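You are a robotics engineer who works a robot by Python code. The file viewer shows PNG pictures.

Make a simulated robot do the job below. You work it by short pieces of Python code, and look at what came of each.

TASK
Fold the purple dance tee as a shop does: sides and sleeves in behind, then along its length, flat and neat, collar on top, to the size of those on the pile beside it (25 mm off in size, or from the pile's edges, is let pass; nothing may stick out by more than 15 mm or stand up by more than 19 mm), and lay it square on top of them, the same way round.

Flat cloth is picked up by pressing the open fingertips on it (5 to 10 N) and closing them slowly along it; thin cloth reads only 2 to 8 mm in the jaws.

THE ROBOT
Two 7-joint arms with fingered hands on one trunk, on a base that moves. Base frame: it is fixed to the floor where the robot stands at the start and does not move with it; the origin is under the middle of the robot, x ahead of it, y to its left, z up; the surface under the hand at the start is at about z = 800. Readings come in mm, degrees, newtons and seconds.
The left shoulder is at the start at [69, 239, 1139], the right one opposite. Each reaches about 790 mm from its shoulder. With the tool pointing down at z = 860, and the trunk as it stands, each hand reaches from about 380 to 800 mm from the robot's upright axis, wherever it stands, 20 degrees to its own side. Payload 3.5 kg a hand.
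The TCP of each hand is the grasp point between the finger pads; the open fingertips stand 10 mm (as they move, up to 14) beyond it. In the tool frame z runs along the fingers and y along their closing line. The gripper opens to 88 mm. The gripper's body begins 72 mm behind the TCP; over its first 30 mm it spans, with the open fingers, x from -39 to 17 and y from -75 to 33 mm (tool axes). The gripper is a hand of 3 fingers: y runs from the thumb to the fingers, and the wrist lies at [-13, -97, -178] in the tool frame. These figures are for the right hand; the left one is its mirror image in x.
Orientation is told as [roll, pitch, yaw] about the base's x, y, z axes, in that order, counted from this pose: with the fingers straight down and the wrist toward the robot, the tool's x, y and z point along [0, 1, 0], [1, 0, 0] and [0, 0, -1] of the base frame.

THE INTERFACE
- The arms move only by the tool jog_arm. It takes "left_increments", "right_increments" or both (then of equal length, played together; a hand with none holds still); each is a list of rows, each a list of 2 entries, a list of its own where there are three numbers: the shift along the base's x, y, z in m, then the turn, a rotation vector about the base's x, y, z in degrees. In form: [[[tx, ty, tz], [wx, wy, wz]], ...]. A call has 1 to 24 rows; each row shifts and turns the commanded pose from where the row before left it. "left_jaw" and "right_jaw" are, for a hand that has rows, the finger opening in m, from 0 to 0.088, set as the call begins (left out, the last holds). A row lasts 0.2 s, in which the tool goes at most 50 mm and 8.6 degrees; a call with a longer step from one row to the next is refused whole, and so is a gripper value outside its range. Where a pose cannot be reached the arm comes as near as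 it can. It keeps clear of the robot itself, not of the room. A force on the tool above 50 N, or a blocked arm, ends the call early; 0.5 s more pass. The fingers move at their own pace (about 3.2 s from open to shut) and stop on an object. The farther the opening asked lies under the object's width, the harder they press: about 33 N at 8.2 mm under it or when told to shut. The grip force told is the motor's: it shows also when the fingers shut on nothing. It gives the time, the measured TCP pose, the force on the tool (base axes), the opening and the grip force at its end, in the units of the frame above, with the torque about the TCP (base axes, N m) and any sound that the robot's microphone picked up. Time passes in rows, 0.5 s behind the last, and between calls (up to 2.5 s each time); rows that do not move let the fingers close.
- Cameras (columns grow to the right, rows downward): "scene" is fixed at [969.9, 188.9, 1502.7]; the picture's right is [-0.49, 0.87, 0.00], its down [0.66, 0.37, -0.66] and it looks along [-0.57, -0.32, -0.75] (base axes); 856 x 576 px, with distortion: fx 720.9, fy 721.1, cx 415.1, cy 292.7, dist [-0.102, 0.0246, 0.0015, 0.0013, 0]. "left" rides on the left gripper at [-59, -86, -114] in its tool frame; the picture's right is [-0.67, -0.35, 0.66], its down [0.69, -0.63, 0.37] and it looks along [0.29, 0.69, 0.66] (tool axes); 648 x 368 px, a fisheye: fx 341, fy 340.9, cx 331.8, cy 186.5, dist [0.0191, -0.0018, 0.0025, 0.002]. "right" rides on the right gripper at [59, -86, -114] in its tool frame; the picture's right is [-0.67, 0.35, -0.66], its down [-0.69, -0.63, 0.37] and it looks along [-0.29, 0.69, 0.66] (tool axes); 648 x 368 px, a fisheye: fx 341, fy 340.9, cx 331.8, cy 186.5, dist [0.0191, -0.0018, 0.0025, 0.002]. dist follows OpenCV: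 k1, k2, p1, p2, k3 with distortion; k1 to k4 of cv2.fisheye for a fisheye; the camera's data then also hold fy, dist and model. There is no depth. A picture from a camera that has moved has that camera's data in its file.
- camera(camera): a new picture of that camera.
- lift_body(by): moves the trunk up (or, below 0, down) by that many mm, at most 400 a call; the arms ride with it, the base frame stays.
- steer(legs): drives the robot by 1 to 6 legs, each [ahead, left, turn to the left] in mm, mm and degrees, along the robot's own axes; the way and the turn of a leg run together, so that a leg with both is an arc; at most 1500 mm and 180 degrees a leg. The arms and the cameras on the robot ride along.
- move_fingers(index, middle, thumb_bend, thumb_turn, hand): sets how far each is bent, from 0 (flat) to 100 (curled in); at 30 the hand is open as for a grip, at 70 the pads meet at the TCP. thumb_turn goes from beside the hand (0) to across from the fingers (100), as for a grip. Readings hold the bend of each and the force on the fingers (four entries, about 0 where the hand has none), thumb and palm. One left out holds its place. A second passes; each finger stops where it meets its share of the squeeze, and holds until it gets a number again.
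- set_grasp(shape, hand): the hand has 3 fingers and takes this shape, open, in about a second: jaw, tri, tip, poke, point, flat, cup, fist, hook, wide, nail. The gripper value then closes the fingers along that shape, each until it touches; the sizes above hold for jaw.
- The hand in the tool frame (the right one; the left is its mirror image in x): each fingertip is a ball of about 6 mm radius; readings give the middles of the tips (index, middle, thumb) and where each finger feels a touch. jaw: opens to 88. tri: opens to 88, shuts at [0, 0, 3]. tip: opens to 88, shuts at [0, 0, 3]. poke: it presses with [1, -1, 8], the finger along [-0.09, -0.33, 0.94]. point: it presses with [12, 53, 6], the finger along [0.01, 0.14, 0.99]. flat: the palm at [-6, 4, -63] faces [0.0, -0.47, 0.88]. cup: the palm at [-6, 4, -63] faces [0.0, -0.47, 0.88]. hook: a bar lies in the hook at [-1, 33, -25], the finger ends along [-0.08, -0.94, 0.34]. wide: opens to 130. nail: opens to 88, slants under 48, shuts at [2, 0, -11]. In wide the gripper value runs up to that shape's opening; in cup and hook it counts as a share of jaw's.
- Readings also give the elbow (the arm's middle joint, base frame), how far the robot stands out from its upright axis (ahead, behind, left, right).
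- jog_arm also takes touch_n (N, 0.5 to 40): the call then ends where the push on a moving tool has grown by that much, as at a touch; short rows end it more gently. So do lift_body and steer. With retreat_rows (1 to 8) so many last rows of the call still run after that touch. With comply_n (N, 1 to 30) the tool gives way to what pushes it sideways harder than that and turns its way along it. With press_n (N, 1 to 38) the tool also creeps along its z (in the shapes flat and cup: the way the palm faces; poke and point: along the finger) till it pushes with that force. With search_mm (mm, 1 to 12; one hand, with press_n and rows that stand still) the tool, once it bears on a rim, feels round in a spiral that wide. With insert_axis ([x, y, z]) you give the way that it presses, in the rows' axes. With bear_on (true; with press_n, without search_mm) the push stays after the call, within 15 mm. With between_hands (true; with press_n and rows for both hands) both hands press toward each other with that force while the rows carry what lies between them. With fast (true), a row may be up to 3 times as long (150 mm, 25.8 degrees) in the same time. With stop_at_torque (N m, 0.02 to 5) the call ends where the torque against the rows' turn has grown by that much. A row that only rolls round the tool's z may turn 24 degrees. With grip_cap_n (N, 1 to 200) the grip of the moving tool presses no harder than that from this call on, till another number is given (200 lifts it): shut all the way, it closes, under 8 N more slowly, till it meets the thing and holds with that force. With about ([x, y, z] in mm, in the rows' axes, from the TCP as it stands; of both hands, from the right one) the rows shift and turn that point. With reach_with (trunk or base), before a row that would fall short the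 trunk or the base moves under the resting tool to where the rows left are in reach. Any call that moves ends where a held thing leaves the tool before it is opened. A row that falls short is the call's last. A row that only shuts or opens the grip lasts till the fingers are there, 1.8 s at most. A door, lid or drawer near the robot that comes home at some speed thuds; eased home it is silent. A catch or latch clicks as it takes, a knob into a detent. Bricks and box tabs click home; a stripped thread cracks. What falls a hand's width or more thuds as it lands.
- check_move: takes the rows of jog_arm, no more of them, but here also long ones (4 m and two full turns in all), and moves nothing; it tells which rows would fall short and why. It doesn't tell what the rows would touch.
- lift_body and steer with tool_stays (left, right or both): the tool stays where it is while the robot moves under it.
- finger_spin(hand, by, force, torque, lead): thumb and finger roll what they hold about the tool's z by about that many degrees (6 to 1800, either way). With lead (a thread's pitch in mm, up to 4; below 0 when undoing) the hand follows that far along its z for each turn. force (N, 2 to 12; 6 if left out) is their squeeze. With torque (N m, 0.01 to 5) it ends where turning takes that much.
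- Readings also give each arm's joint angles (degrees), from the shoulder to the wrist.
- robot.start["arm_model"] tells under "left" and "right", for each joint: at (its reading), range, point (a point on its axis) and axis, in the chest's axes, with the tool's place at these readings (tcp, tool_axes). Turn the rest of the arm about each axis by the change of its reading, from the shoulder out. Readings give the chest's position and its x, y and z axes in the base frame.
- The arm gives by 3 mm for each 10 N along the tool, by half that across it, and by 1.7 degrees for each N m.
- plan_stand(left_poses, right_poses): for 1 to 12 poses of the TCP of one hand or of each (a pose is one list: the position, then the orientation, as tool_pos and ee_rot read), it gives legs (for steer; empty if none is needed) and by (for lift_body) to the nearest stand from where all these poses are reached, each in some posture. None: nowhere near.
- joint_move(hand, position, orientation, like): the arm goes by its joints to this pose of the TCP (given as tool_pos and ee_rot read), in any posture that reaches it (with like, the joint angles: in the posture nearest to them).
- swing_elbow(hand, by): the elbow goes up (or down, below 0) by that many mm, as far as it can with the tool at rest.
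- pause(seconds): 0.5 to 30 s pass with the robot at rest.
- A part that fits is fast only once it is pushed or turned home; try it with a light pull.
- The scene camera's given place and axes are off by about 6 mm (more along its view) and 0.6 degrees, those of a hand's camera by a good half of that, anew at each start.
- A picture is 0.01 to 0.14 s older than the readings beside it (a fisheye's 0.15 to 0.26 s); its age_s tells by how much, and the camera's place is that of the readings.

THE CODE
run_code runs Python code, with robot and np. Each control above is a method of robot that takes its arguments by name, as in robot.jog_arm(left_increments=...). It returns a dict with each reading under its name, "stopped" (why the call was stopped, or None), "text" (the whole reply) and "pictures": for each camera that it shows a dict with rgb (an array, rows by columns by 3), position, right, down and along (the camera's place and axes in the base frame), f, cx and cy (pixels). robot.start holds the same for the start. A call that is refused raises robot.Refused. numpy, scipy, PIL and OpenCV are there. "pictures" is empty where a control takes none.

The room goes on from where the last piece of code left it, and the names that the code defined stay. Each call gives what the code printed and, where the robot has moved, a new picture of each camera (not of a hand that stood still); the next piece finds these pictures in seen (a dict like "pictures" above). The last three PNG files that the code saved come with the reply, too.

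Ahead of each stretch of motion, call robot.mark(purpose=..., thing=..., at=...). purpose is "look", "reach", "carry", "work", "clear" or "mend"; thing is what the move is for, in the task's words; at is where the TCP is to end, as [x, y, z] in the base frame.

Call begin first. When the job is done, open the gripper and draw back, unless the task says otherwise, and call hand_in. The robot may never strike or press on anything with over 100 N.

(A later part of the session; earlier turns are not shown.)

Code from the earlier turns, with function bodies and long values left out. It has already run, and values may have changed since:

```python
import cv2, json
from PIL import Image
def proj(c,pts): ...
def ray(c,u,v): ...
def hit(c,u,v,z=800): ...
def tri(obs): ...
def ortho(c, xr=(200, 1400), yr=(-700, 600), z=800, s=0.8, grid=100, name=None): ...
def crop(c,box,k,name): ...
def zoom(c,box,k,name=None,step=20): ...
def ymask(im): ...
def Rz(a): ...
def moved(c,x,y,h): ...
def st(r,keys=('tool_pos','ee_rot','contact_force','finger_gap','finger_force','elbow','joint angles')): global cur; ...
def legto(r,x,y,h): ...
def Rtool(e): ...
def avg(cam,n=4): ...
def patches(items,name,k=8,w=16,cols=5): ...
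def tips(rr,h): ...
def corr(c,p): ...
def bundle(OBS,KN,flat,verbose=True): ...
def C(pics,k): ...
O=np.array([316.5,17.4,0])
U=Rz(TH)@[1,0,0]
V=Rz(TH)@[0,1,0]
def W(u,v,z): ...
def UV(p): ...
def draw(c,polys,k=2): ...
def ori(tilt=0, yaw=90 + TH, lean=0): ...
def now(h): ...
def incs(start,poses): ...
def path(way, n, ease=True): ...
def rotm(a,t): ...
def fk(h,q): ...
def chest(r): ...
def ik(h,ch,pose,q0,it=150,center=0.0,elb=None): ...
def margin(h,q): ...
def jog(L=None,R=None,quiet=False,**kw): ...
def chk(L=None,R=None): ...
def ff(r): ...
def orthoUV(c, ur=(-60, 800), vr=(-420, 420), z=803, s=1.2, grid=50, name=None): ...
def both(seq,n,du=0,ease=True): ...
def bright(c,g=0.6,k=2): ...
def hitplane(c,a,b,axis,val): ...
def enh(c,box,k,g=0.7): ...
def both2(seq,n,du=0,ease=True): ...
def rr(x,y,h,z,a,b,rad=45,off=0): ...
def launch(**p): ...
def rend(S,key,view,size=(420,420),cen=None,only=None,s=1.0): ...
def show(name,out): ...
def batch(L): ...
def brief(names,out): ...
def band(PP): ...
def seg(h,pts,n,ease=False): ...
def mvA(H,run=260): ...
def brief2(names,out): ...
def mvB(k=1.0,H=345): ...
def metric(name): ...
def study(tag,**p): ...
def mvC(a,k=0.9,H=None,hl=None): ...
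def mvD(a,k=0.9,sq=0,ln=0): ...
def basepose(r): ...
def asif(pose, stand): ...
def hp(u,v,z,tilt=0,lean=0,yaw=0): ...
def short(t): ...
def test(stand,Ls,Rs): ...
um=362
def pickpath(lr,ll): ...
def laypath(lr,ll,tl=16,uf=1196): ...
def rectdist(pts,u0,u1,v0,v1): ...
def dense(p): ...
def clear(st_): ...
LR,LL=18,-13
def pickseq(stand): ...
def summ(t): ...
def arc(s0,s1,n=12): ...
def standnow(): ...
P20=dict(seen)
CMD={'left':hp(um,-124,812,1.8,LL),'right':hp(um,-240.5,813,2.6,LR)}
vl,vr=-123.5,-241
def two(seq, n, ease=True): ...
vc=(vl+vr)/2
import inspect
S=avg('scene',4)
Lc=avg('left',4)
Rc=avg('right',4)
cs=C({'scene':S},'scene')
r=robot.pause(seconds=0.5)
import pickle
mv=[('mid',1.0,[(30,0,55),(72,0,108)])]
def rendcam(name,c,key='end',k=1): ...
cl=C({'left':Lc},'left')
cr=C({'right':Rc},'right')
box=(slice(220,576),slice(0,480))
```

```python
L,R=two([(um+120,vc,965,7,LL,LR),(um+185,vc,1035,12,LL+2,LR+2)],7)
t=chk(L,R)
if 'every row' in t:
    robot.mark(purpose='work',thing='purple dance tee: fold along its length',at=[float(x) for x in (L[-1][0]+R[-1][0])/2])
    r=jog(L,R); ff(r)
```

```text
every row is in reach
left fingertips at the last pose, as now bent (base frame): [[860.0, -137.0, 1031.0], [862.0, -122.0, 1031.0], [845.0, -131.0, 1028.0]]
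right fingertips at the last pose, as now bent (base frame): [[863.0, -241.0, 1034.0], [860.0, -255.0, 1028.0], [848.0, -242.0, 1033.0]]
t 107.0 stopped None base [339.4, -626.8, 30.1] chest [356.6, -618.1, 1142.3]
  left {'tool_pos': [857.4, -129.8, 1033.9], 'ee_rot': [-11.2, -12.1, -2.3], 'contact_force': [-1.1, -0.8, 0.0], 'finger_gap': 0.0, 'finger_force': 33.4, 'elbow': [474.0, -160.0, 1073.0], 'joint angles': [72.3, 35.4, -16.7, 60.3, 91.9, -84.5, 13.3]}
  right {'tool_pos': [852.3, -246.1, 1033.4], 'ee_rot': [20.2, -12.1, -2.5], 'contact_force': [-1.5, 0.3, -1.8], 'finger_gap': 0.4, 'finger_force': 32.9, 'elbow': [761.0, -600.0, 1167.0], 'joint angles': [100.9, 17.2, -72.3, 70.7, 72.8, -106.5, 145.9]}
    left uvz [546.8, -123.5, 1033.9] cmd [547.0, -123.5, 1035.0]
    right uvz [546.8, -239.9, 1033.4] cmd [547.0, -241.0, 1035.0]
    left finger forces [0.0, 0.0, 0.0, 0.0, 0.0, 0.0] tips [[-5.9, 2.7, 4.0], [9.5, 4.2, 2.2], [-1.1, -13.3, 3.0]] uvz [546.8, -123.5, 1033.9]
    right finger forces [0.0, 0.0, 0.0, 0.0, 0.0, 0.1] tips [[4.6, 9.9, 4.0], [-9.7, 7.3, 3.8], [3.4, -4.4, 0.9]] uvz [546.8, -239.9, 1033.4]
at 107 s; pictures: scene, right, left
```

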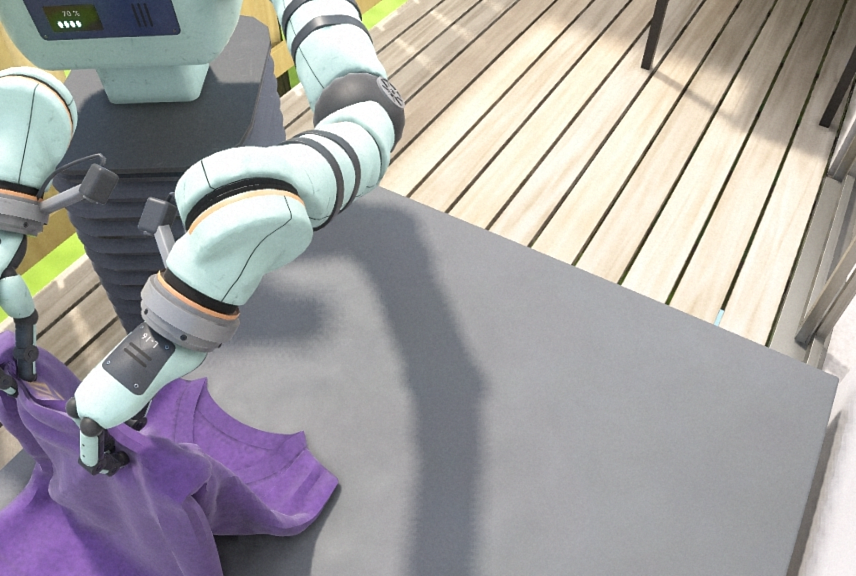

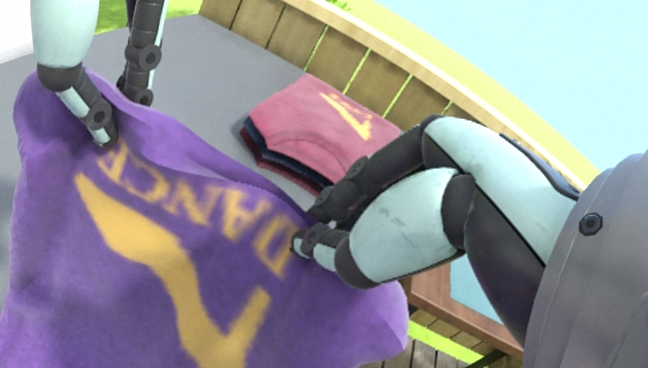

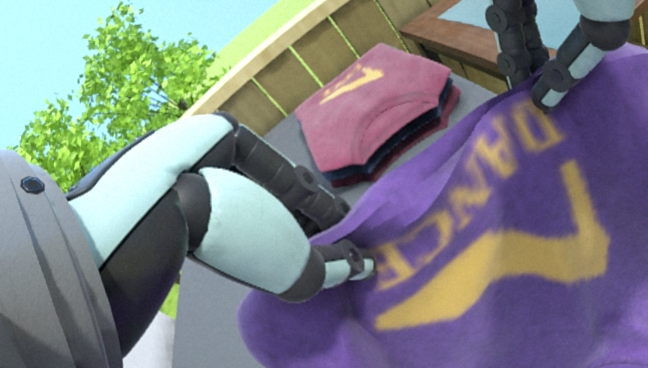

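```python
S=avg('scene',4); cs=C({'scene':S},'scene'); P21=dict(seen)
Image.fromarray(enh(S,(0,310,360,576),4,0.7)).save('s1.png')
im=orthoUV(cs,(200,750),(-450,50),803,2,name='o1.png')
mv=[('mid',1.0,[(30,0,55),(72,0,108)]),('mid2',1.4,[(120,0,158),(185,0,228)])]
batch([dict(name='cA',inset=73,a=40,moves=mv),dict(name='cB',inset=73,a=40,top=True,moves=mv)])
box=(slice(220,576),slice(0,480))
Image.fromarray(np.hstack([S['rgb'][box],rendcam('cA',cs)[box],rendcam('cB',cs)[box]])).save('m1.png')
```

```text
at 108 s; pictures: s1.png, o1.png, m1.png
```

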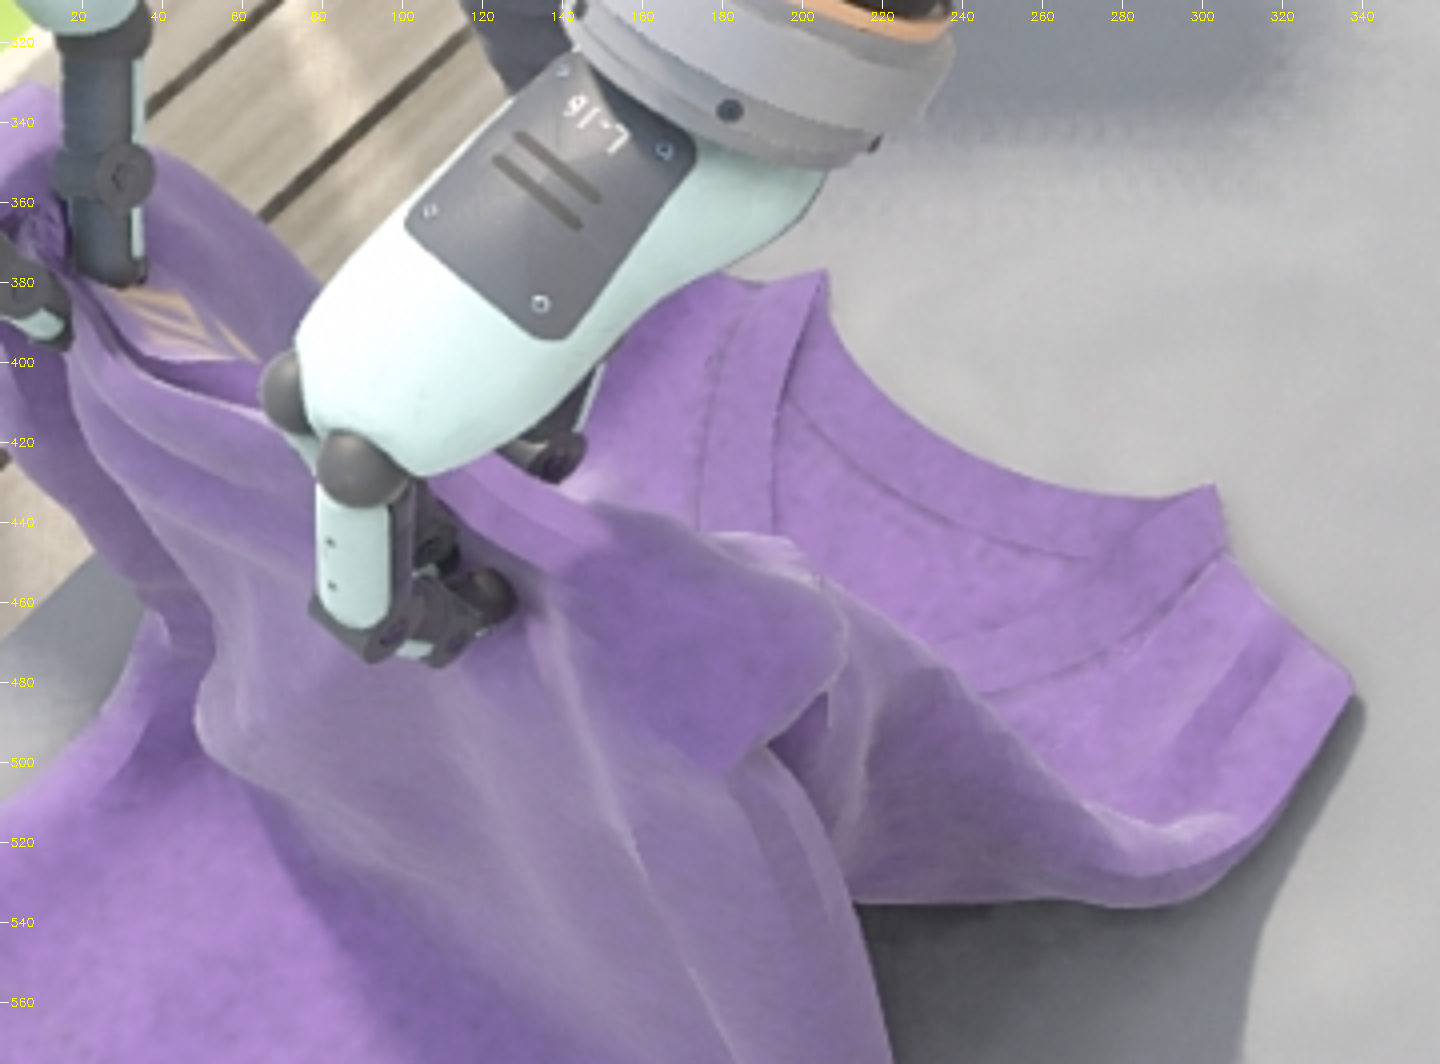

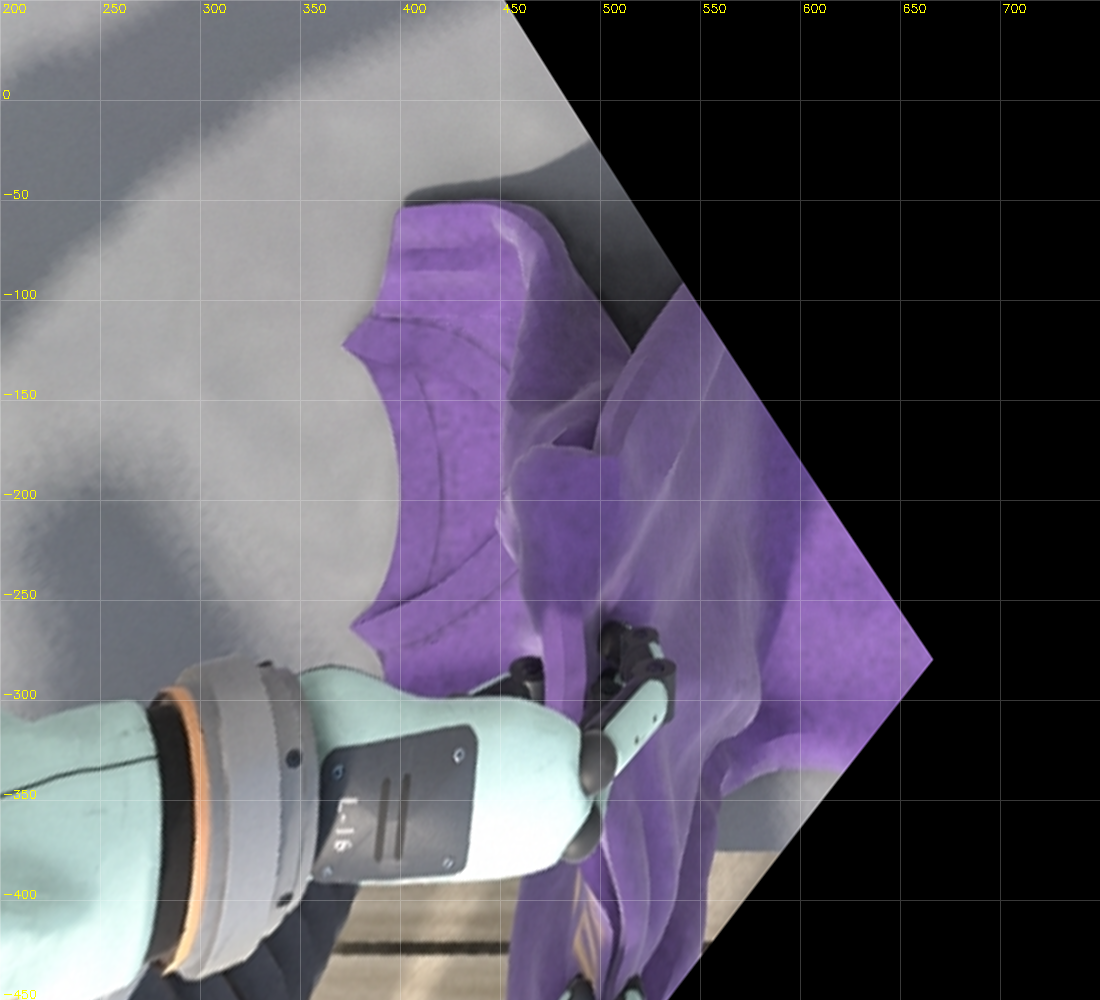

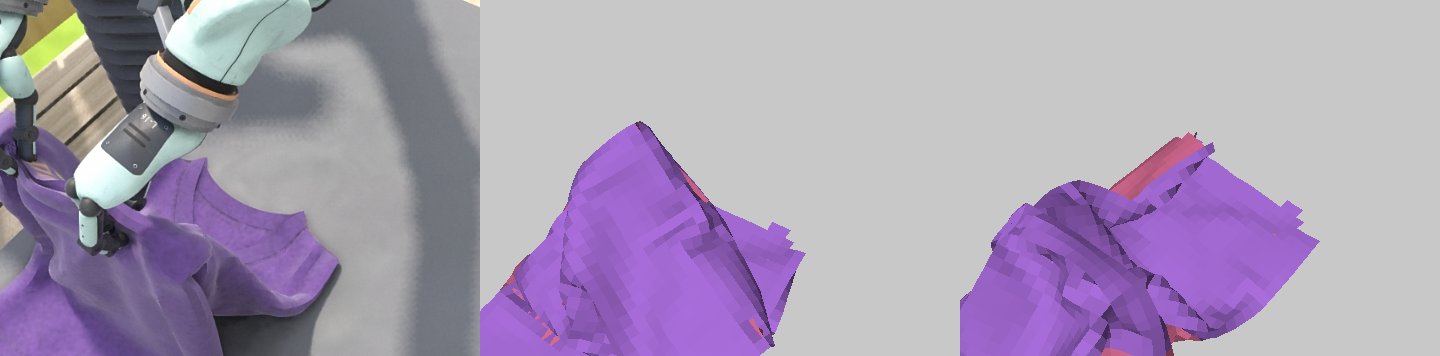

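```python
Lc=avg('left',3); Rc=avg('right',3); cl2=C({'left':Lc},'left'); cr2=C({'right':Rc},'right')
def big(a,k=2): return cv2.resize(a,None,fx=k,fy=k,interpolation=cv2.INTER_CUBIC)
box=(slice(280,576),slice(0,380))
b2=(slice(560,1152),slice(0,760))
Image.fromarray(np.vstack([np.hstack([big(q['rgb'][box]),rendcam('cA',cs,k,2)[b2],rendcam('cB',cs,k,2)[b2]]) for q,k in ((P20['scene'],'mid'),(S,'mid2'))])).save('m1.png')
Image.fromarray(np.vstack([np.hstack([c['rgb'],rendcam('cA',c,'mid2'),rendcam('cB',c,'mid2')]) for c in (cl2,cr2)])).save('m2.png')
```

```text
at 108 s; pictures: m2.png
```

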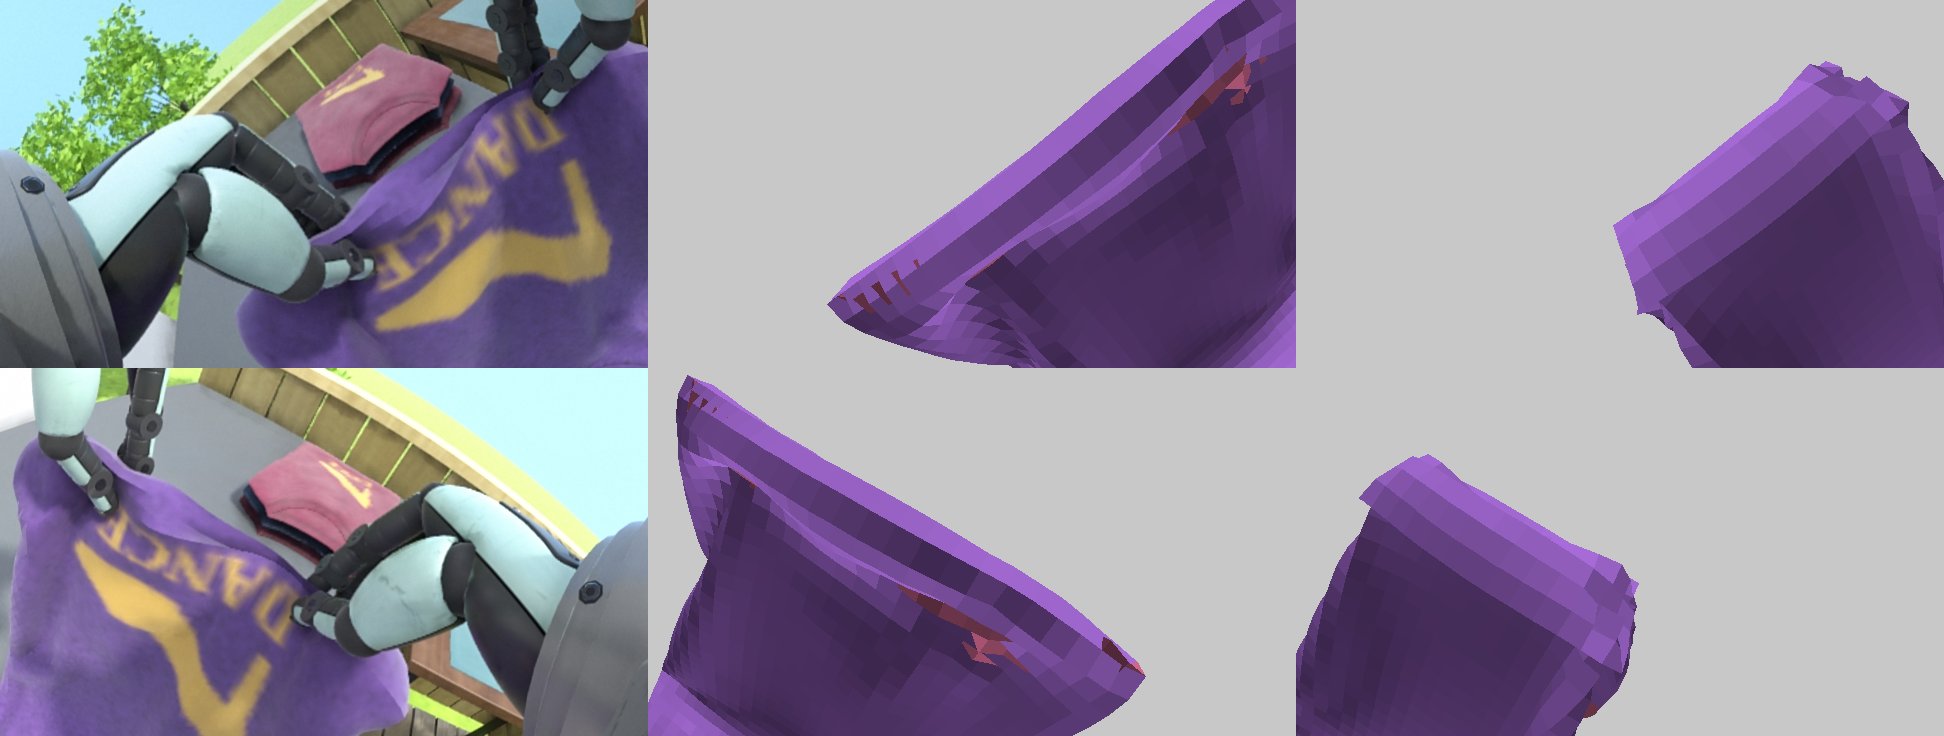

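```python
L,R=two([(um+235,vc,1095,17,LL+4,LR+4),(um+263,vc,1140,22,LL+5,LR+5)],5)
t=chk(L,R)
if 'every row' in t:
    robot.mark(purpose='work',thing='purple dance tee: fold along its length',at=[float(x) for x in (L[-1][0]+R[-1][0])/2])
    r=jog(L,R); ff(r)
```

```text
every row is in reach
left fingertips at the last pose, as now bent (base frame): [[939.0, -140.0, 1137.0], [941.0, -125.0, 1137.0], [924.0, -134.0, 1131.0]]
right fingertips at the last pose, as now bent (base frame): [[941.0, -244.0, 1141.0], [939.0, -258.0, 1134.0], [927.0, -245.0, 1138.0]]
t 109.6 stopped None base [339.4, -626.8, 30.1] chest [356.9, -618.4, 1142.4]
  left {'tool_pos': [935.8, -133.2, 1138.3], 'ee_rot': [-7.6, -22.1, -2.6], 'contact_force': [-0.1, 0.1, -1.6], 'finger_gap': 0.0, 'finger_force': 33.1, 'elbow': [535.0, -209.0, 1173.0], 'joint angles': [94.5, 27.5, -15.0, 29.6, 87.1, -73.0, -4.7]}
  right {'tool_pos': [930.5, -249.6, 1138.2], 'ee_rot': [23.2, -21.9, -2.6], 'contact_force': [-2.0, -0.2, -0.9], 'finger_gap': 0.0, 'finger_force': 32.7, 'elbow': [764.0, -611.0, 1212.0], 'joint angles': [108.0, 21.5, -70.9, 61.3, 65.8, -96.2, 130.4]}
    left uvz [625.3, -123.4, 1138.3] cmd [625.0, -123.5, 1140.0]
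    right uvz [625.1, -240.0, 1138.2] cmd [625.0, -241.0, 1140.0]
    left finger forces [0.0, 0.1, 0.1, 0.0, 0.0, 0.1] tips [[-5.9, 2.7, 4.0], [8.8, 3.0, 2.7], [-1.1, -13.3, 3.0]] uvz [625.3, -123.4, 1138.3]
    right finger forces [0.0, 0.1, 0.0, 0.0, 0.0, 0.0] tips [[4.6, 10.1, 5.0], [-8.7, 6.3, 3.8], [4.8, -3.9, 1.1]] uvz [625.1, -240.0, 1138.2]
at 110 s; pictures: scene, right, left
```

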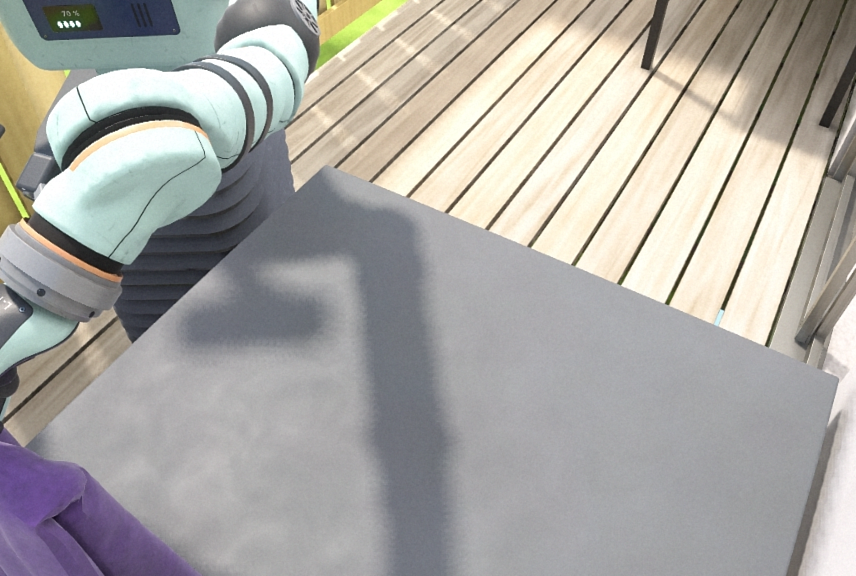

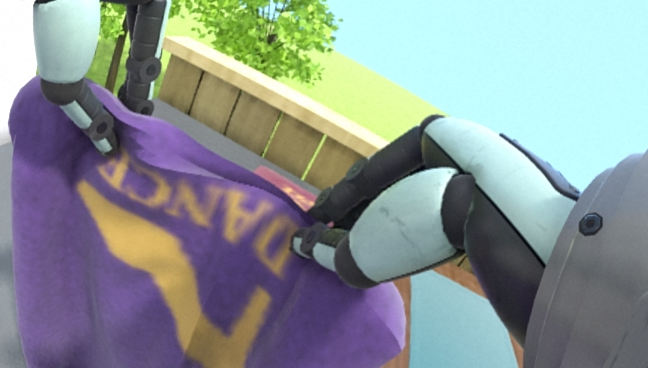

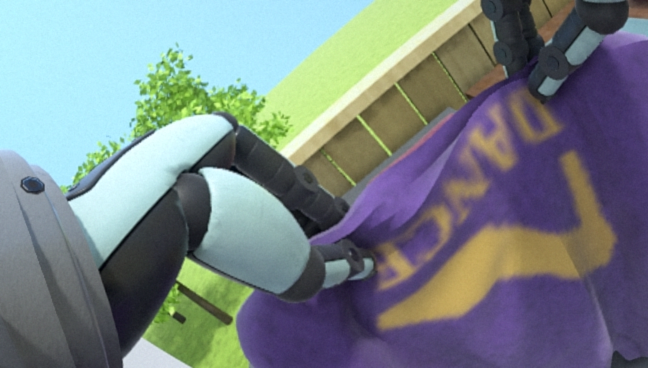

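```python
s0=standnow(); print(s0)
def pair(u,v,z,t,ll,lr,yw=0):
    d=Rz(yw)@[0,(vl-vr)/2,0]
    return hp(u+d[0],v+d[1],z,t,ll,yw),hp(u-d[0],v-d[1],z,t,lr,yw)
def trial(s2,uh=855,lay=None):
    s1=(s0[0]+uh-625,s0[1]-209-vc,s0[2])
    leg1,a1=arc(s0,s1); leg2,a2=arc(s1,s2,9)
    print('legs',np.round(leg1,1),np.round(leg2,1),'clear',[clear(s) for s in a1[::3]+a2])
    pl,pr=pair(uh,-209,1140,22,-8,23)
    Ls=[asif(pl,s) for s in a2]+[asif(pair(*q)[0],s2) for q in lay]; Rs=[asif(pr,s) for s in a2]+[asif(pair(*q)[1],s2) for q in lay]
    print(robot.check_move(left_increments=incs(CMD['left'],Ls),right_increments=incs(CMD['right'],Rs))['text'])
lay=[(900,-209,1125,22,-8,23,0.5),(940,-209,1100,22,-8,23,0.8),(1000,-208,1060,22,-7,24,0.8),(1060,-207,1010,22,-7,24,0.8),(1110,-206,960,22,-6,25,0.8),(1160,-205,905,22,-5,26,0.8),(1196,-204,878,22,-5,26,0.8),(1215,-204,878,22,-5,26,0.8),(1230,-204,878,22,-5,26,0.8)]
for s2 in [(558,-600,25),(561,-594,22)]:
    trial(s2,lay=lay)
```

```text
(51.0, -642.6, np.float64(32.82407342916083))
legs [ 178.8 -147.2    0. ] [276.2 -73.3  -7.8] clear [(56, 39), (63, 75), (70, 114), (77, 154), (70, 177), (61, 184), (53, 191), (45, 191), (38, 157), (31, 125), (26, 90), (20, 56)]
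left hand would fall short: row 16, 17 (row 16: the arm is stretched; short by 4.0 mm and 0.0 degrees; the last pose is in reach with the trunk moved by -100.0 mm; with reach_with the robot looks for a place from which the rows are in reach)
right hand would fall short: row 8 (row 8: the arm would meet the robot's body; short by 26.0 mm and 1.0 degrees; another posture of the arm reaches the last pose; with reach_with the robot looks for a place from which the rows are in reach)
left fingertips at the last pose, as now bent (base frame): [[970.0, -118.0, 874.0], [969.0, -103.0, 874.0], [955.0, -114.0, 869.0]]
right fingertips at the last pose, as now bent (base frame): [[987.0, -220.0, 878.0], [988.0, -233.0, 872.0], [973.0, -223.0, 876.0]]
legs [ 178.8 -147.2    0. ] [283.7 -62.1 -10.8] clear [(56, 39), (63, 75), (70, 114), (77, 154), (69, 175), (59, 180), (50, 184), (42, 187), (35, 156), (29, 121), (24, 86), (19, 53)]
right hand would fall short: row 8, 9 (row 8: the arm would meet the robot's body; short by 41.0 mm and 1.0 degrees; another posture of the arm reaches the last pose; with reach_with the robot looks for a place from which the rows are in reach)
left fingertips at the last pose, as now bent (base frame): [[940.0, -92.0, 874.0], [939.0, -77.0, 874.0], [925.0, -89.0, 869.0]]
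right fingertips at the last pose, as now bent (base frame): [[963.0, -193.0, 878.0], [964.0, -206.0, 872.0], [949.0, -197.0, 876.0]]
at 111 s; pictures: scene
```

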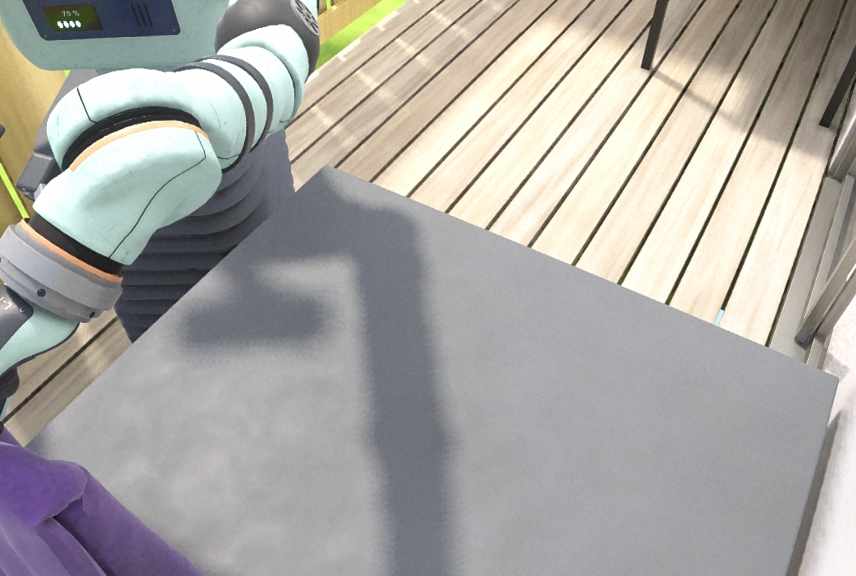

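```python
lay=[(940,-209,1115,22,-8,23,0.8),(1000,-208,1065,22,-7,24,0.8),(1060,-207,1010,22,-7,24,0.8),(1110,-206,960,22,-6,25,0.8),(1160,-205,905,22,-5,26,0.8),(1196,-204,878,22,-5,26,0.8),(1210,-204,878,25,-5,26,0.8)]
for uh in (885,900):
    trial((558,-600,25),uh,lay=lay)
```

```text
legs [ 204.  -163.4    0. ] [249.9 -58.8  -7.8] clear [(56, 39), (63, 80), (70, 125), (77, 170), (70, 190), (61, 195), (53, 200), (45, 178), (38, 148), (32, 118), (26, 86), (20, 56)]
every row is in reach
left fingertips at the last pose, as now bent (base frame): [[950.0, -120.0, 874.0], [950.0, -105.0, 875.0], [936.0, -116.0, 869.0]]
right fingertips at the last pose, as now bent (base frame): [[967.0, -222.0, 879.0], [968.0, -235.0, 873.0], [953.0, -225.0, 876.0]]
legs [ 216.6 -171.5    0. ] [236.8 -51.5  -7.8] clear [(56, 40), (63, 83), (70, 131), (77, 176), (70, 197), (62, 201), (53, 201), (46, 172), (39, 143), (32, 115), (26, 85), (20, 56)]
every row is in reach
left fingertips at the last pose, as now bent (base frame): [[950.0, -120.0, 874.0], [950.0, -105.0, 875.0], [936.0, -116.0, 869.0]]
right fingertips at the last pose, as now bent (base frame): [[967.0, -222.0, 879.0], [968.0, -235.0, 873.0], [953.0, -225.0, 876.0]]
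at 111 s; pictures: scene
```

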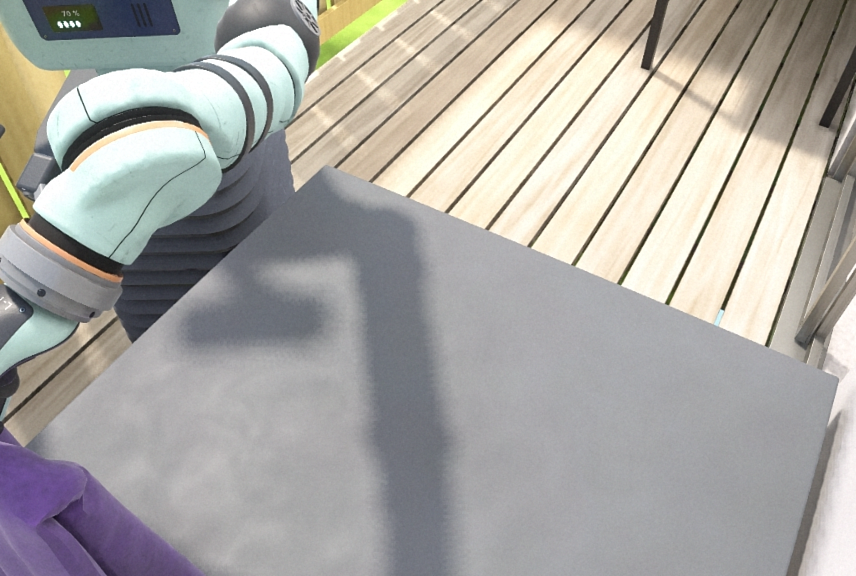

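```python
uh=888
s1=(s0[0]+uh-625,s0[1]-209-vc,s0[2]); leg1,a1=arc(s0,s1); print(leg1)
robot.mark(purpose='carry',thing='purple dance tee to the pile',at=[float(x) for x in W(uh,-209,1140)])
r=robot.steer(legs=[leg1]); st(r); ff(r); print(standnow(), r['text'][:300])
CMD={h:now(h) for h in ('left','right')}
```

```text
[206.50899651563714, -165.04119745719424, 0.0]
t 113.3 stopped None base [599.1, -665.2, 30.4] chest [615.2, -655.9, 1142.5]
  left {'tool_pos': [1192.7, -170.2, 1138.9], 'ee_rot': [-8.0, -21.9, -2.4], 'contact_force': [0.3, 0.7, 0.1], 'finger_gap': 0.0, 'finger_force': 33.3, 'elbow': [793.0, -247.0, 1174.0], 'joint angles': [94.6, 27.5, -14.9, 29.4, 87.3, -73.2, -4.4]}
  right {'tool_pos': [1187.8, -286.1, 1138.5], 'ee_rot': [23.2, -21.9, -2.5], 'contact_force': [-1.2, 0.0, -1.3], 'finger_gap': 0.0, 'finger_force': 33.5, 'elbow': [1022.0, -648.0, 1212.0], 'joint angles': [107.9, 21.6, -70.9, 61.4, 65.8, -96.3, 130.4]}
    left finger forces [0.0, 0.0, 0.0, 0.0, 0.0, 0.1] tips [[-6.2, 4.6, 3.9], [8.8, 3.0, 2.7], [-1.1, -11.7, 2.4]] uvz [883.5, -149.2, 1138.9]
    right finger forces [0.0, 0.0, 0.0, 0.0, 0.1, 0.0] tips [[4.6, 10.1, 5.0], [-8.7, 6.3, 3.8], [4.8, -3.9, 1.1]] uvz [883.7, -265.2, 1138.5]
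(312.1, -669.6, np.float64(32.937076268364216)) t: 113.3
left_tool_pos: [1192.7, -170.2, 1138.9]
left_ee_rot: [-8.0, -21.9, -2.4]
left_contact_force: [0.3, 0.7, 0.1]
left_ft_torque: [0.05, 0.0, 0.01]
left_finger_gap: 0.0
left_finger_force: 33.3
left_shape: jaw
left_bend: [69.0, 71.0, 65.0, 100.0]
left_finger forces: [0.0, 0.0, 0.0, 0.0, 0.0, 0.1]
at 113 s; pictures: scene, right, left
```

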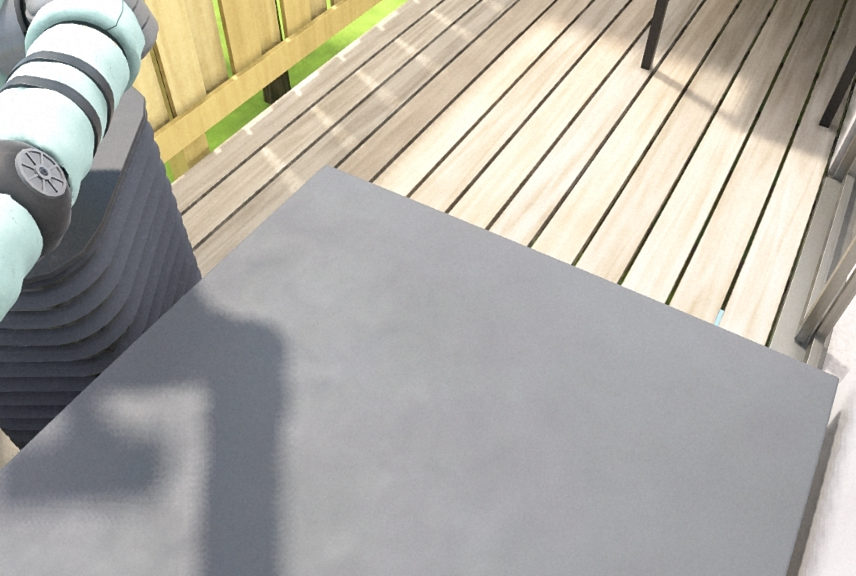

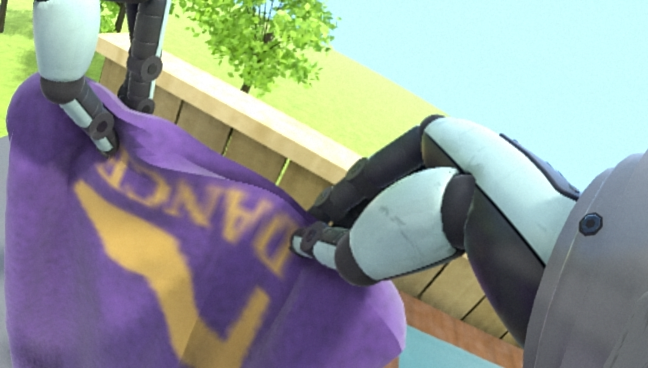

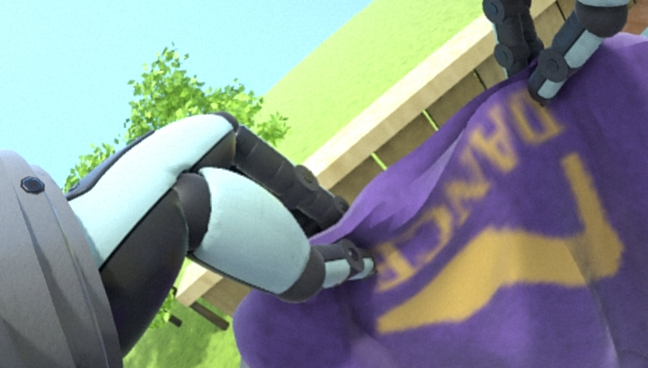

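```python
s1=standnow(); s2=(557,-600,25.3); leg2,a2=arc(s1,s2,9); print(leg2,[clear(s) for s in a2])
Ls=[asif(CMD['left'],s) for s in a2]+[asif(pair(*q)[0],s2) for q in lay]; Rs=[asif(CMD['right'],s) for s in a2]+[asif(pair(*q)[1],s2) for q in lay]
t=robot.check_move(left_increments=incs(CMD['left'],Ls),right_increments=incs(CMD['right'],Rs))['text']; print(short(t))
if 'every row' in t:
    robot.mark(purpose='carry',thing='purple dance tee to the pile',at=[float(x) for x in (CMD['left'][0]+CMD['right'][0])/2])
    r=robot.steer(legs=[leg2],tool_stays='both'); st(r); ff(r); print(standnow(),clear(standnow()))
    CMD={h:now(h) for h in ('left','right')}
```

```text
[248.0004371662567, -58.41240462171331, -7.637076268364216] [(71, 191), (62, 196), (53, 201), (45, 178), (38, 148), (32, 119), (26, 87), (20, 57)]
every row is in reach
t 119.5 stopped None base [770.6, -621.3, 25.5] chest [784.7, -612.7, 1141.7]
  left {'tool_pos': [1194.7, -169.9, 1138.8], 'ee_rot': [-8.2, -22.0, -2.2], 'contact_force': [0.2, -1.0, 0.9], 'finger_gap': 0.0, 'finger_force': 33.0, 'elbow': [828.0, -96.0, 1073.0], 'joint angles': [58.0, 57.3, -7.2, 102.7, 98.7, -88.1, 39.4]}
  right {'tool_pos': [1190.9, -285.0, 1138.2], 'ee_rot': [23.2, -22.0, -2.5], 'contact_force': [-2.1, 0.2, -2.8], 'finger_gap': 0.0, 'finger_force': 33.1, 'elbow': [1168.0, -617.0, 1235.0], 'joint angles': [113.8, 17.0, -70.7, 90.0, 89.1, -130.7, 167.1]}
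    left finger forces [0.0, 0.0, 0.1, 0.0, 0.1, 0.0] tips [[-6.2, 4.6, 3.9], [8.8, 3.0, 2.7], [-1.1, -11.7, 2.4]] uvz [885.5, -148.8, 1138.8]
    right finger forces [0.0, 0.0, 0.0, 0.1, 0.0, 0.0] tips [[4.6, 10.1, 5.0], [-8.7, 6.3, 3.8], [4.8, -3.9, 1.1]] uvz [886.8, -264.0, 1138.2]
(481.5, -618.3, np.float64(27.75296783983154)) (35, 132)
at 120 s; pictures: scene, right
```

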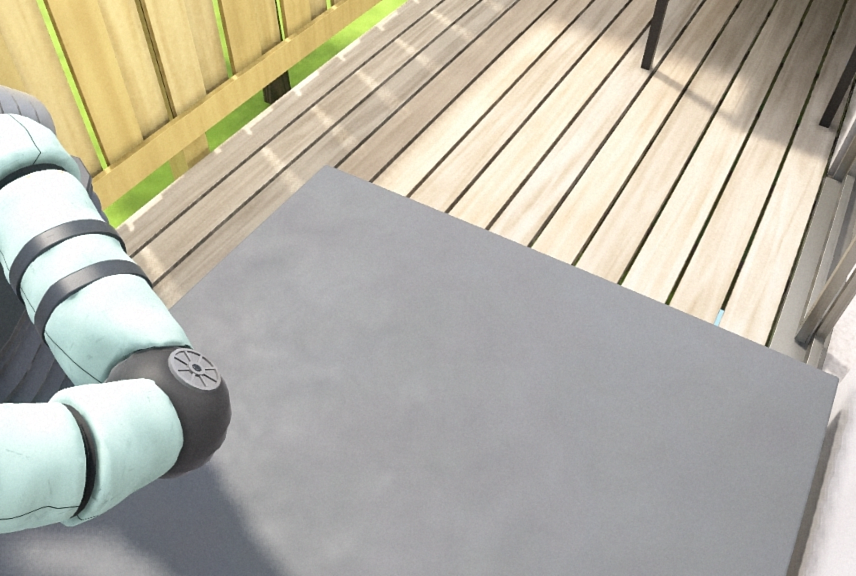

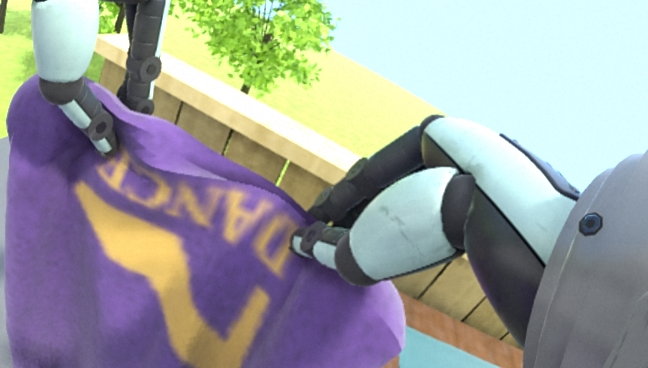

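```python
print([l for l in r['text'].split('\n') if l.split(':')[0] not in r]); print(r['text'][-900:])
for j in robot.start['arm_model']['right']['joints'] if 'joints' in robot.start['arm_model']['right'] else []: print(j['range'])
```

```text
[]
 [8.8, 3.0, 2.7], [-1.1, -11.7, 2.4]]
left_joint angles: [58.0, 57.3, -7.2, 102.7, 98.7, -88.1, 39.4]
left_elbow: [828.0, -96.0, 1073.0]
right_tool_pos: [1190.9, -285.0, 1138.2]
right_ee_rot: [23.2, -22.0, -2.5]
right_contact_force: [-2.1, 0.2, -2.8]
right_ft_torque: [0.29, -0.12, -0.33]
right_finger_gap: 0.0
right_finger_force: 33.1
right_shape: jaw
right_bend: [64.0, 68.0, 70.0, 99.0]
right_finger forces: [0.0, 0.0, 0.0, 0.1, 0.0, 0.0]
right_fingertips: [[4.6, 10.1, 5.0], [-8.7, 6.3, 3.8], [4.8, -3.9, 1.1]]
right_joint angles: [113.8, 17.0, -70.7, 90.0, 89.1, -130.7, 167.1]
right_elbow: [1168.0, -617.0, 1235.0]
trunk travel left (down, up): [-218.0, 236.0]
robot x, y, heading: [770.6, -621.3, 25.5]
stands out: [610.0, 260.0, 530.0, 300.0]
chest position: [784.7, -612.7, 1141.7]
chest axes: [[0.8943, 0.4217, -0.1496], [-0.4266, 0.9044, -0.0008], [0.135, 0.0646, 0.9887]]
cut short: leg 1
at 120 s; pictures: none, as the robot has not moved
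```

```python
for h in CMD: CMD[h]=(CMD[h][0]+[0,0,1.3],CMD[h][1])
L,R=two([(940,-208.5,1108,22,-8,23,0.6),(1000,-208,1062,22,-7.5,23.5,0.8),(1060,-207,1010,22,-7,24,0.8)],11)
t=chk(L,R)
s2=(557,-600,25.3); leg2,a2=arc(standnow(),s2,5)
lay2=[(1110,-206,960,22,-6,25,0.8),(1160,-205,905,22,-5,26,0.8),(1196,-204,878,22,-5,26,0.8),(1210,-204,878,25,-5,26,0.8)]
Ls=L[1::2]+[L[-1]]+[asif(L[-1],s) for s in a2]+[asif(pair(*q)[0],s2) for q in lay2]; Rs=R[1::2]+[R[-1]]+[asif(R[-1],s) for s in a2]+[asif(pair(*q)[1],s2) for q in lay2]
t2=robot.check_move(left_increments=incs(CMD['left'],Ls),right_increments=incs(CMD['right'],Rs))['text']; print(short(t2))
if 'every row' in t and 'every row' in t2:
    robot.mark(purpose='carry',thing='purple dance tee onto the pile',at=[float(x) for x in (L[-1][0]+R[-1][0])/2])
    r=jog(L,R); ff(r)
```

```text
every row is in reach
left fingertips at the last pose, as now bent (base frame): [[1374.0, -184.0, 1007.0], [1375.0, -169.0, 1006.0], [1359.0, -178.0, 1001.0]]
right fingertips at the last pose, as now bent (base frame): [[1376.0, -288.0, 1010.0], [1374.0, -301.0, 1005.0], [1361.0, -289.0, 1008.0]]
every row is in reach
t 123.4 stopped None base [770.6, -621.3, 25.5] chest [785.5, -612.8, 1140.9]
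  left {'tool_pos': [1369.1, -176.9, 1008.4], 'ee_rot': [-6.9, -22.2, -1.7], 'contact_force': [-1.9, -0.6, -0.3], 'finger_gap': 0.0, 'finger_force': 33.0, 'elbow': [944.0, -180.0, 1042.0], 'joint angles': [68.0, 31.4, -18.4, 63.0, 74.8, -64.4, 11.0]}
  right {'tool_pos': [1365.3, -294.3, 1009.1], 'ee_rot': [23.7, -21.9, -1.7], 'contact_force': [-2.3, -0.4, -1.2], 'finger_gap': 0.0, 'finger_force': 32.7, 'elbow': [1208.0, -661.0, 1148.0], 'joint angles': [96.7, 22.8, -78.5, 73.2, 53.6, -88.9, 139.4]}
    left uvz [1060.1, -148.2, 1008.4] cmd [1059.2, -148.3, 1010.0]
    right uvz [1061.4, -265.7, 1009.1] cmd [1060.8, -265.7, 1010.0]
    left finger forces [0.0, 0.0, 0.1, 0.0, 0.0, 0.0] tips [[-6.2, 4.6, 3.9], [8.8, 3.0, 2.7], [-1.1, -11.7, 2.4]] uvz [1060.1, -148.2, 1008.4]
    right finger forces [0.1, 0.0, 0.0, 0.1, 0.1, 0.0] tips [[4.6, 10.1, 5.0], [-8.7, 6.3, 3.8], [4.8, -3.9, 1.1]] uvz [1061.4, -265.7, 1009.1]
at 123 s; pictures: scene, right, left
```

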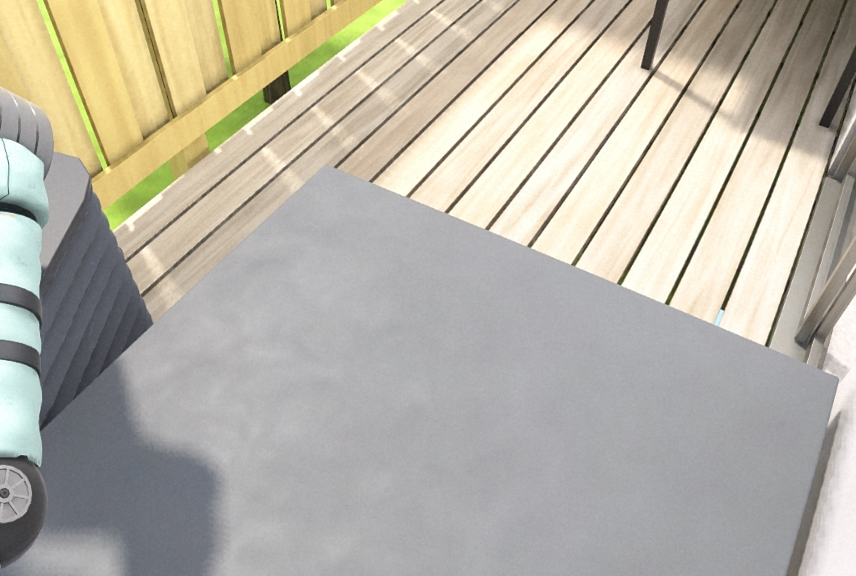

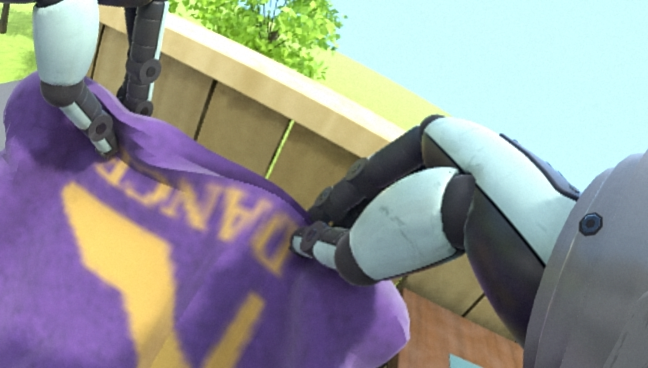

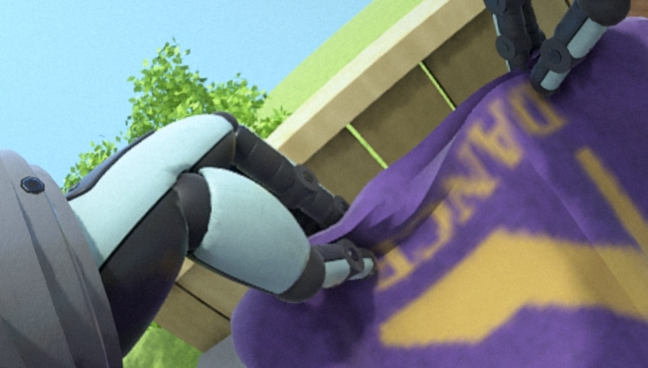

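```python
leg2,a2=arc(standnow(),(558,-600,25.0),5); print(leg2,[clear(s) for s in a2])
r=robot.steer(legs=[leg2],tool_stays='both'); st(r); ff(r); print(standnow(),clear(standnow()), r['text'][-60:])
CMD={h:now(h) for h in ('left','right')}
for h in CMD: CMD[h]=(CMD[h][0]+[0,0,1.0],CMD[h][1])
```

```text
[76.67337533690433, -17.593293531363337, -2.752967839831541] [(31, 113), (27, 94), (24, 74), (20, 56)]
t 125.9 stopped None base [849.5, -601.5, 22.5] chest [861.5, -598.7, 1142.3]
  left {'tool_pos': [1368.4, -177.0, 1009.4], 'ee_rot': [-6.8, -22.0, -1.9], 'contact_force': [0.2, -0.5, 0.3], 'finger_gap': 0.0, 'finger_force': 33.1, 'elbow': [959.0, -128.0, 1003.0], 'joint angles': [51.8, 42.4, -13.7, 92.2, 75.5, -72.7, 27.2]}
  right {'tool_pos': [1364.5, -294.5, 1009.6], 'ee_rot': [24.3, -21.9, -2.0], 'contact_force': [-2.4, -0.1, -0.7], 'finger_gap': 0.0, 'finger_force': 33.0, 'elbow': [1276.0, -654.0, 1142.0], 'joint angles': [96.0, 19.8, -77.0, 86.9, 58.3, -105.8, 152.2]}
    left finger forces [0.0, 0.1, 0.0, 0.0, 0.1, 0.0] tips [[-6.2, 4.6, 3.9], [8.8, 3.0, 2.7], [-1.1, -11.7, 2.4]] uvz [1059.4, -148.3, 1009.4]
    right finger forces [0.0, 0.1, 0.0, 0.1, 0.1, 0.0] tips [[4.6, 10.1, 5.0], [-8.7, 6.3, 3.8], [4.8, -3.9, 1.1]] uvz [1060.6, -265.9, 1009.6]
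(559.5, -595.1, np.float64(24.969576367824512)) (16, 52) .1485], [-0.3822, 0.9241, -0.0008], [0.137, 0.0575, 0.9889]]
at 126 s; pictures: scene
```

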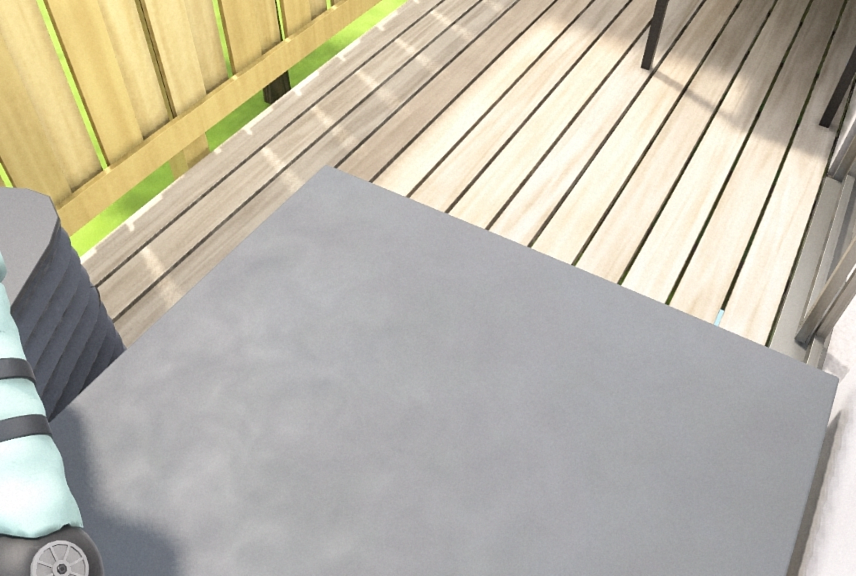

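```python
L,R=two([(1115,-206,958,21,-6,25,0.8),(1163,-205,908,20,-5,26,0.8),(1195,-204.5,881,19,-5,26,0.8)],12)
t=chk(L,R)
if 'every row' in t:
    robot.mark(purpose='carry',thing='purple dance tee onto the pile',at=[float(x) for x in (L[-1][0]+R[-1][0])/2])
    r=jog(L,R); ff(r)
```

```text
every row is in reach
left fingertips at the last pose, as now bent (base frame): [[1508.0, -187.0, 877.0], [1509.0, -172.0, 877.0], [1493.0, -182.0, 873.0]]
right fingertips at the last pose, as now bent (base frame): [[1511.0, -292.0, 881.0], [1509.0, -305.0, 875.0], [1496.0, -293.0, 879.0]]
t 129.0 stopped None base [849.3, -601.5, 22.5] chest [860.3, -599.6, 1142.7]
  left {'tool_pos': [1502.9, -180.9, 882.1], 'ee_rot': [-5.1, -19.3, -1.8], 'contact_force': [-6.2, 0.1, 5.2], 'finger_gap': 0.0, 'finger_force': 33.4, 'elbow': [1080.0, -231.0, 1047.0], 'joint angles': [73.0, 19.3, -18.1, 27.8, 73.5, -43.5, -17.5]}
  right {'tool_pos': [1498.3, -298.6, 881.6], 'ee_rot': [26.1, -18.9, -1.9], 'contact_force': [-3.7, -0.3, 0.9], 'finger_gap': 0.0, 'finger_force': 32.7, 'elbow': [1259.0, -642.0, 1082.0], 'joint angles': [87.1, 13.1, -85.5, 48.8, 37.9, -59.3, 133.4]}
    left uvz [1193.9, -146.4, 882.1] cmd [1194.2, -145.8, 881.0]
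    right uvz [1194.5, -264.1, 881.6] cmd [1195.8, -263.2, 881.0]
    left finger forces [0.1, 0.1, 0.0, 0.1, 0.0, 0.0] tips [[-6.4, 3.2, 4.8], [8.8, 3.0, 2.7], [-0.4, -13.5, 3.6]] uvz [1193.9, -146.4, 882.1]
    right finger forces [0.1, 0.1, 0.0, 0.0, 0.1, 0.0] tips [[4.6, 10.1, 5.0], [-8.7, 6.3, 3.8], [4.8, -3.9, 1.1]] uvz [1194.5, -264.1, 881.6]
at 129 s; pictures: scene, right, left
```

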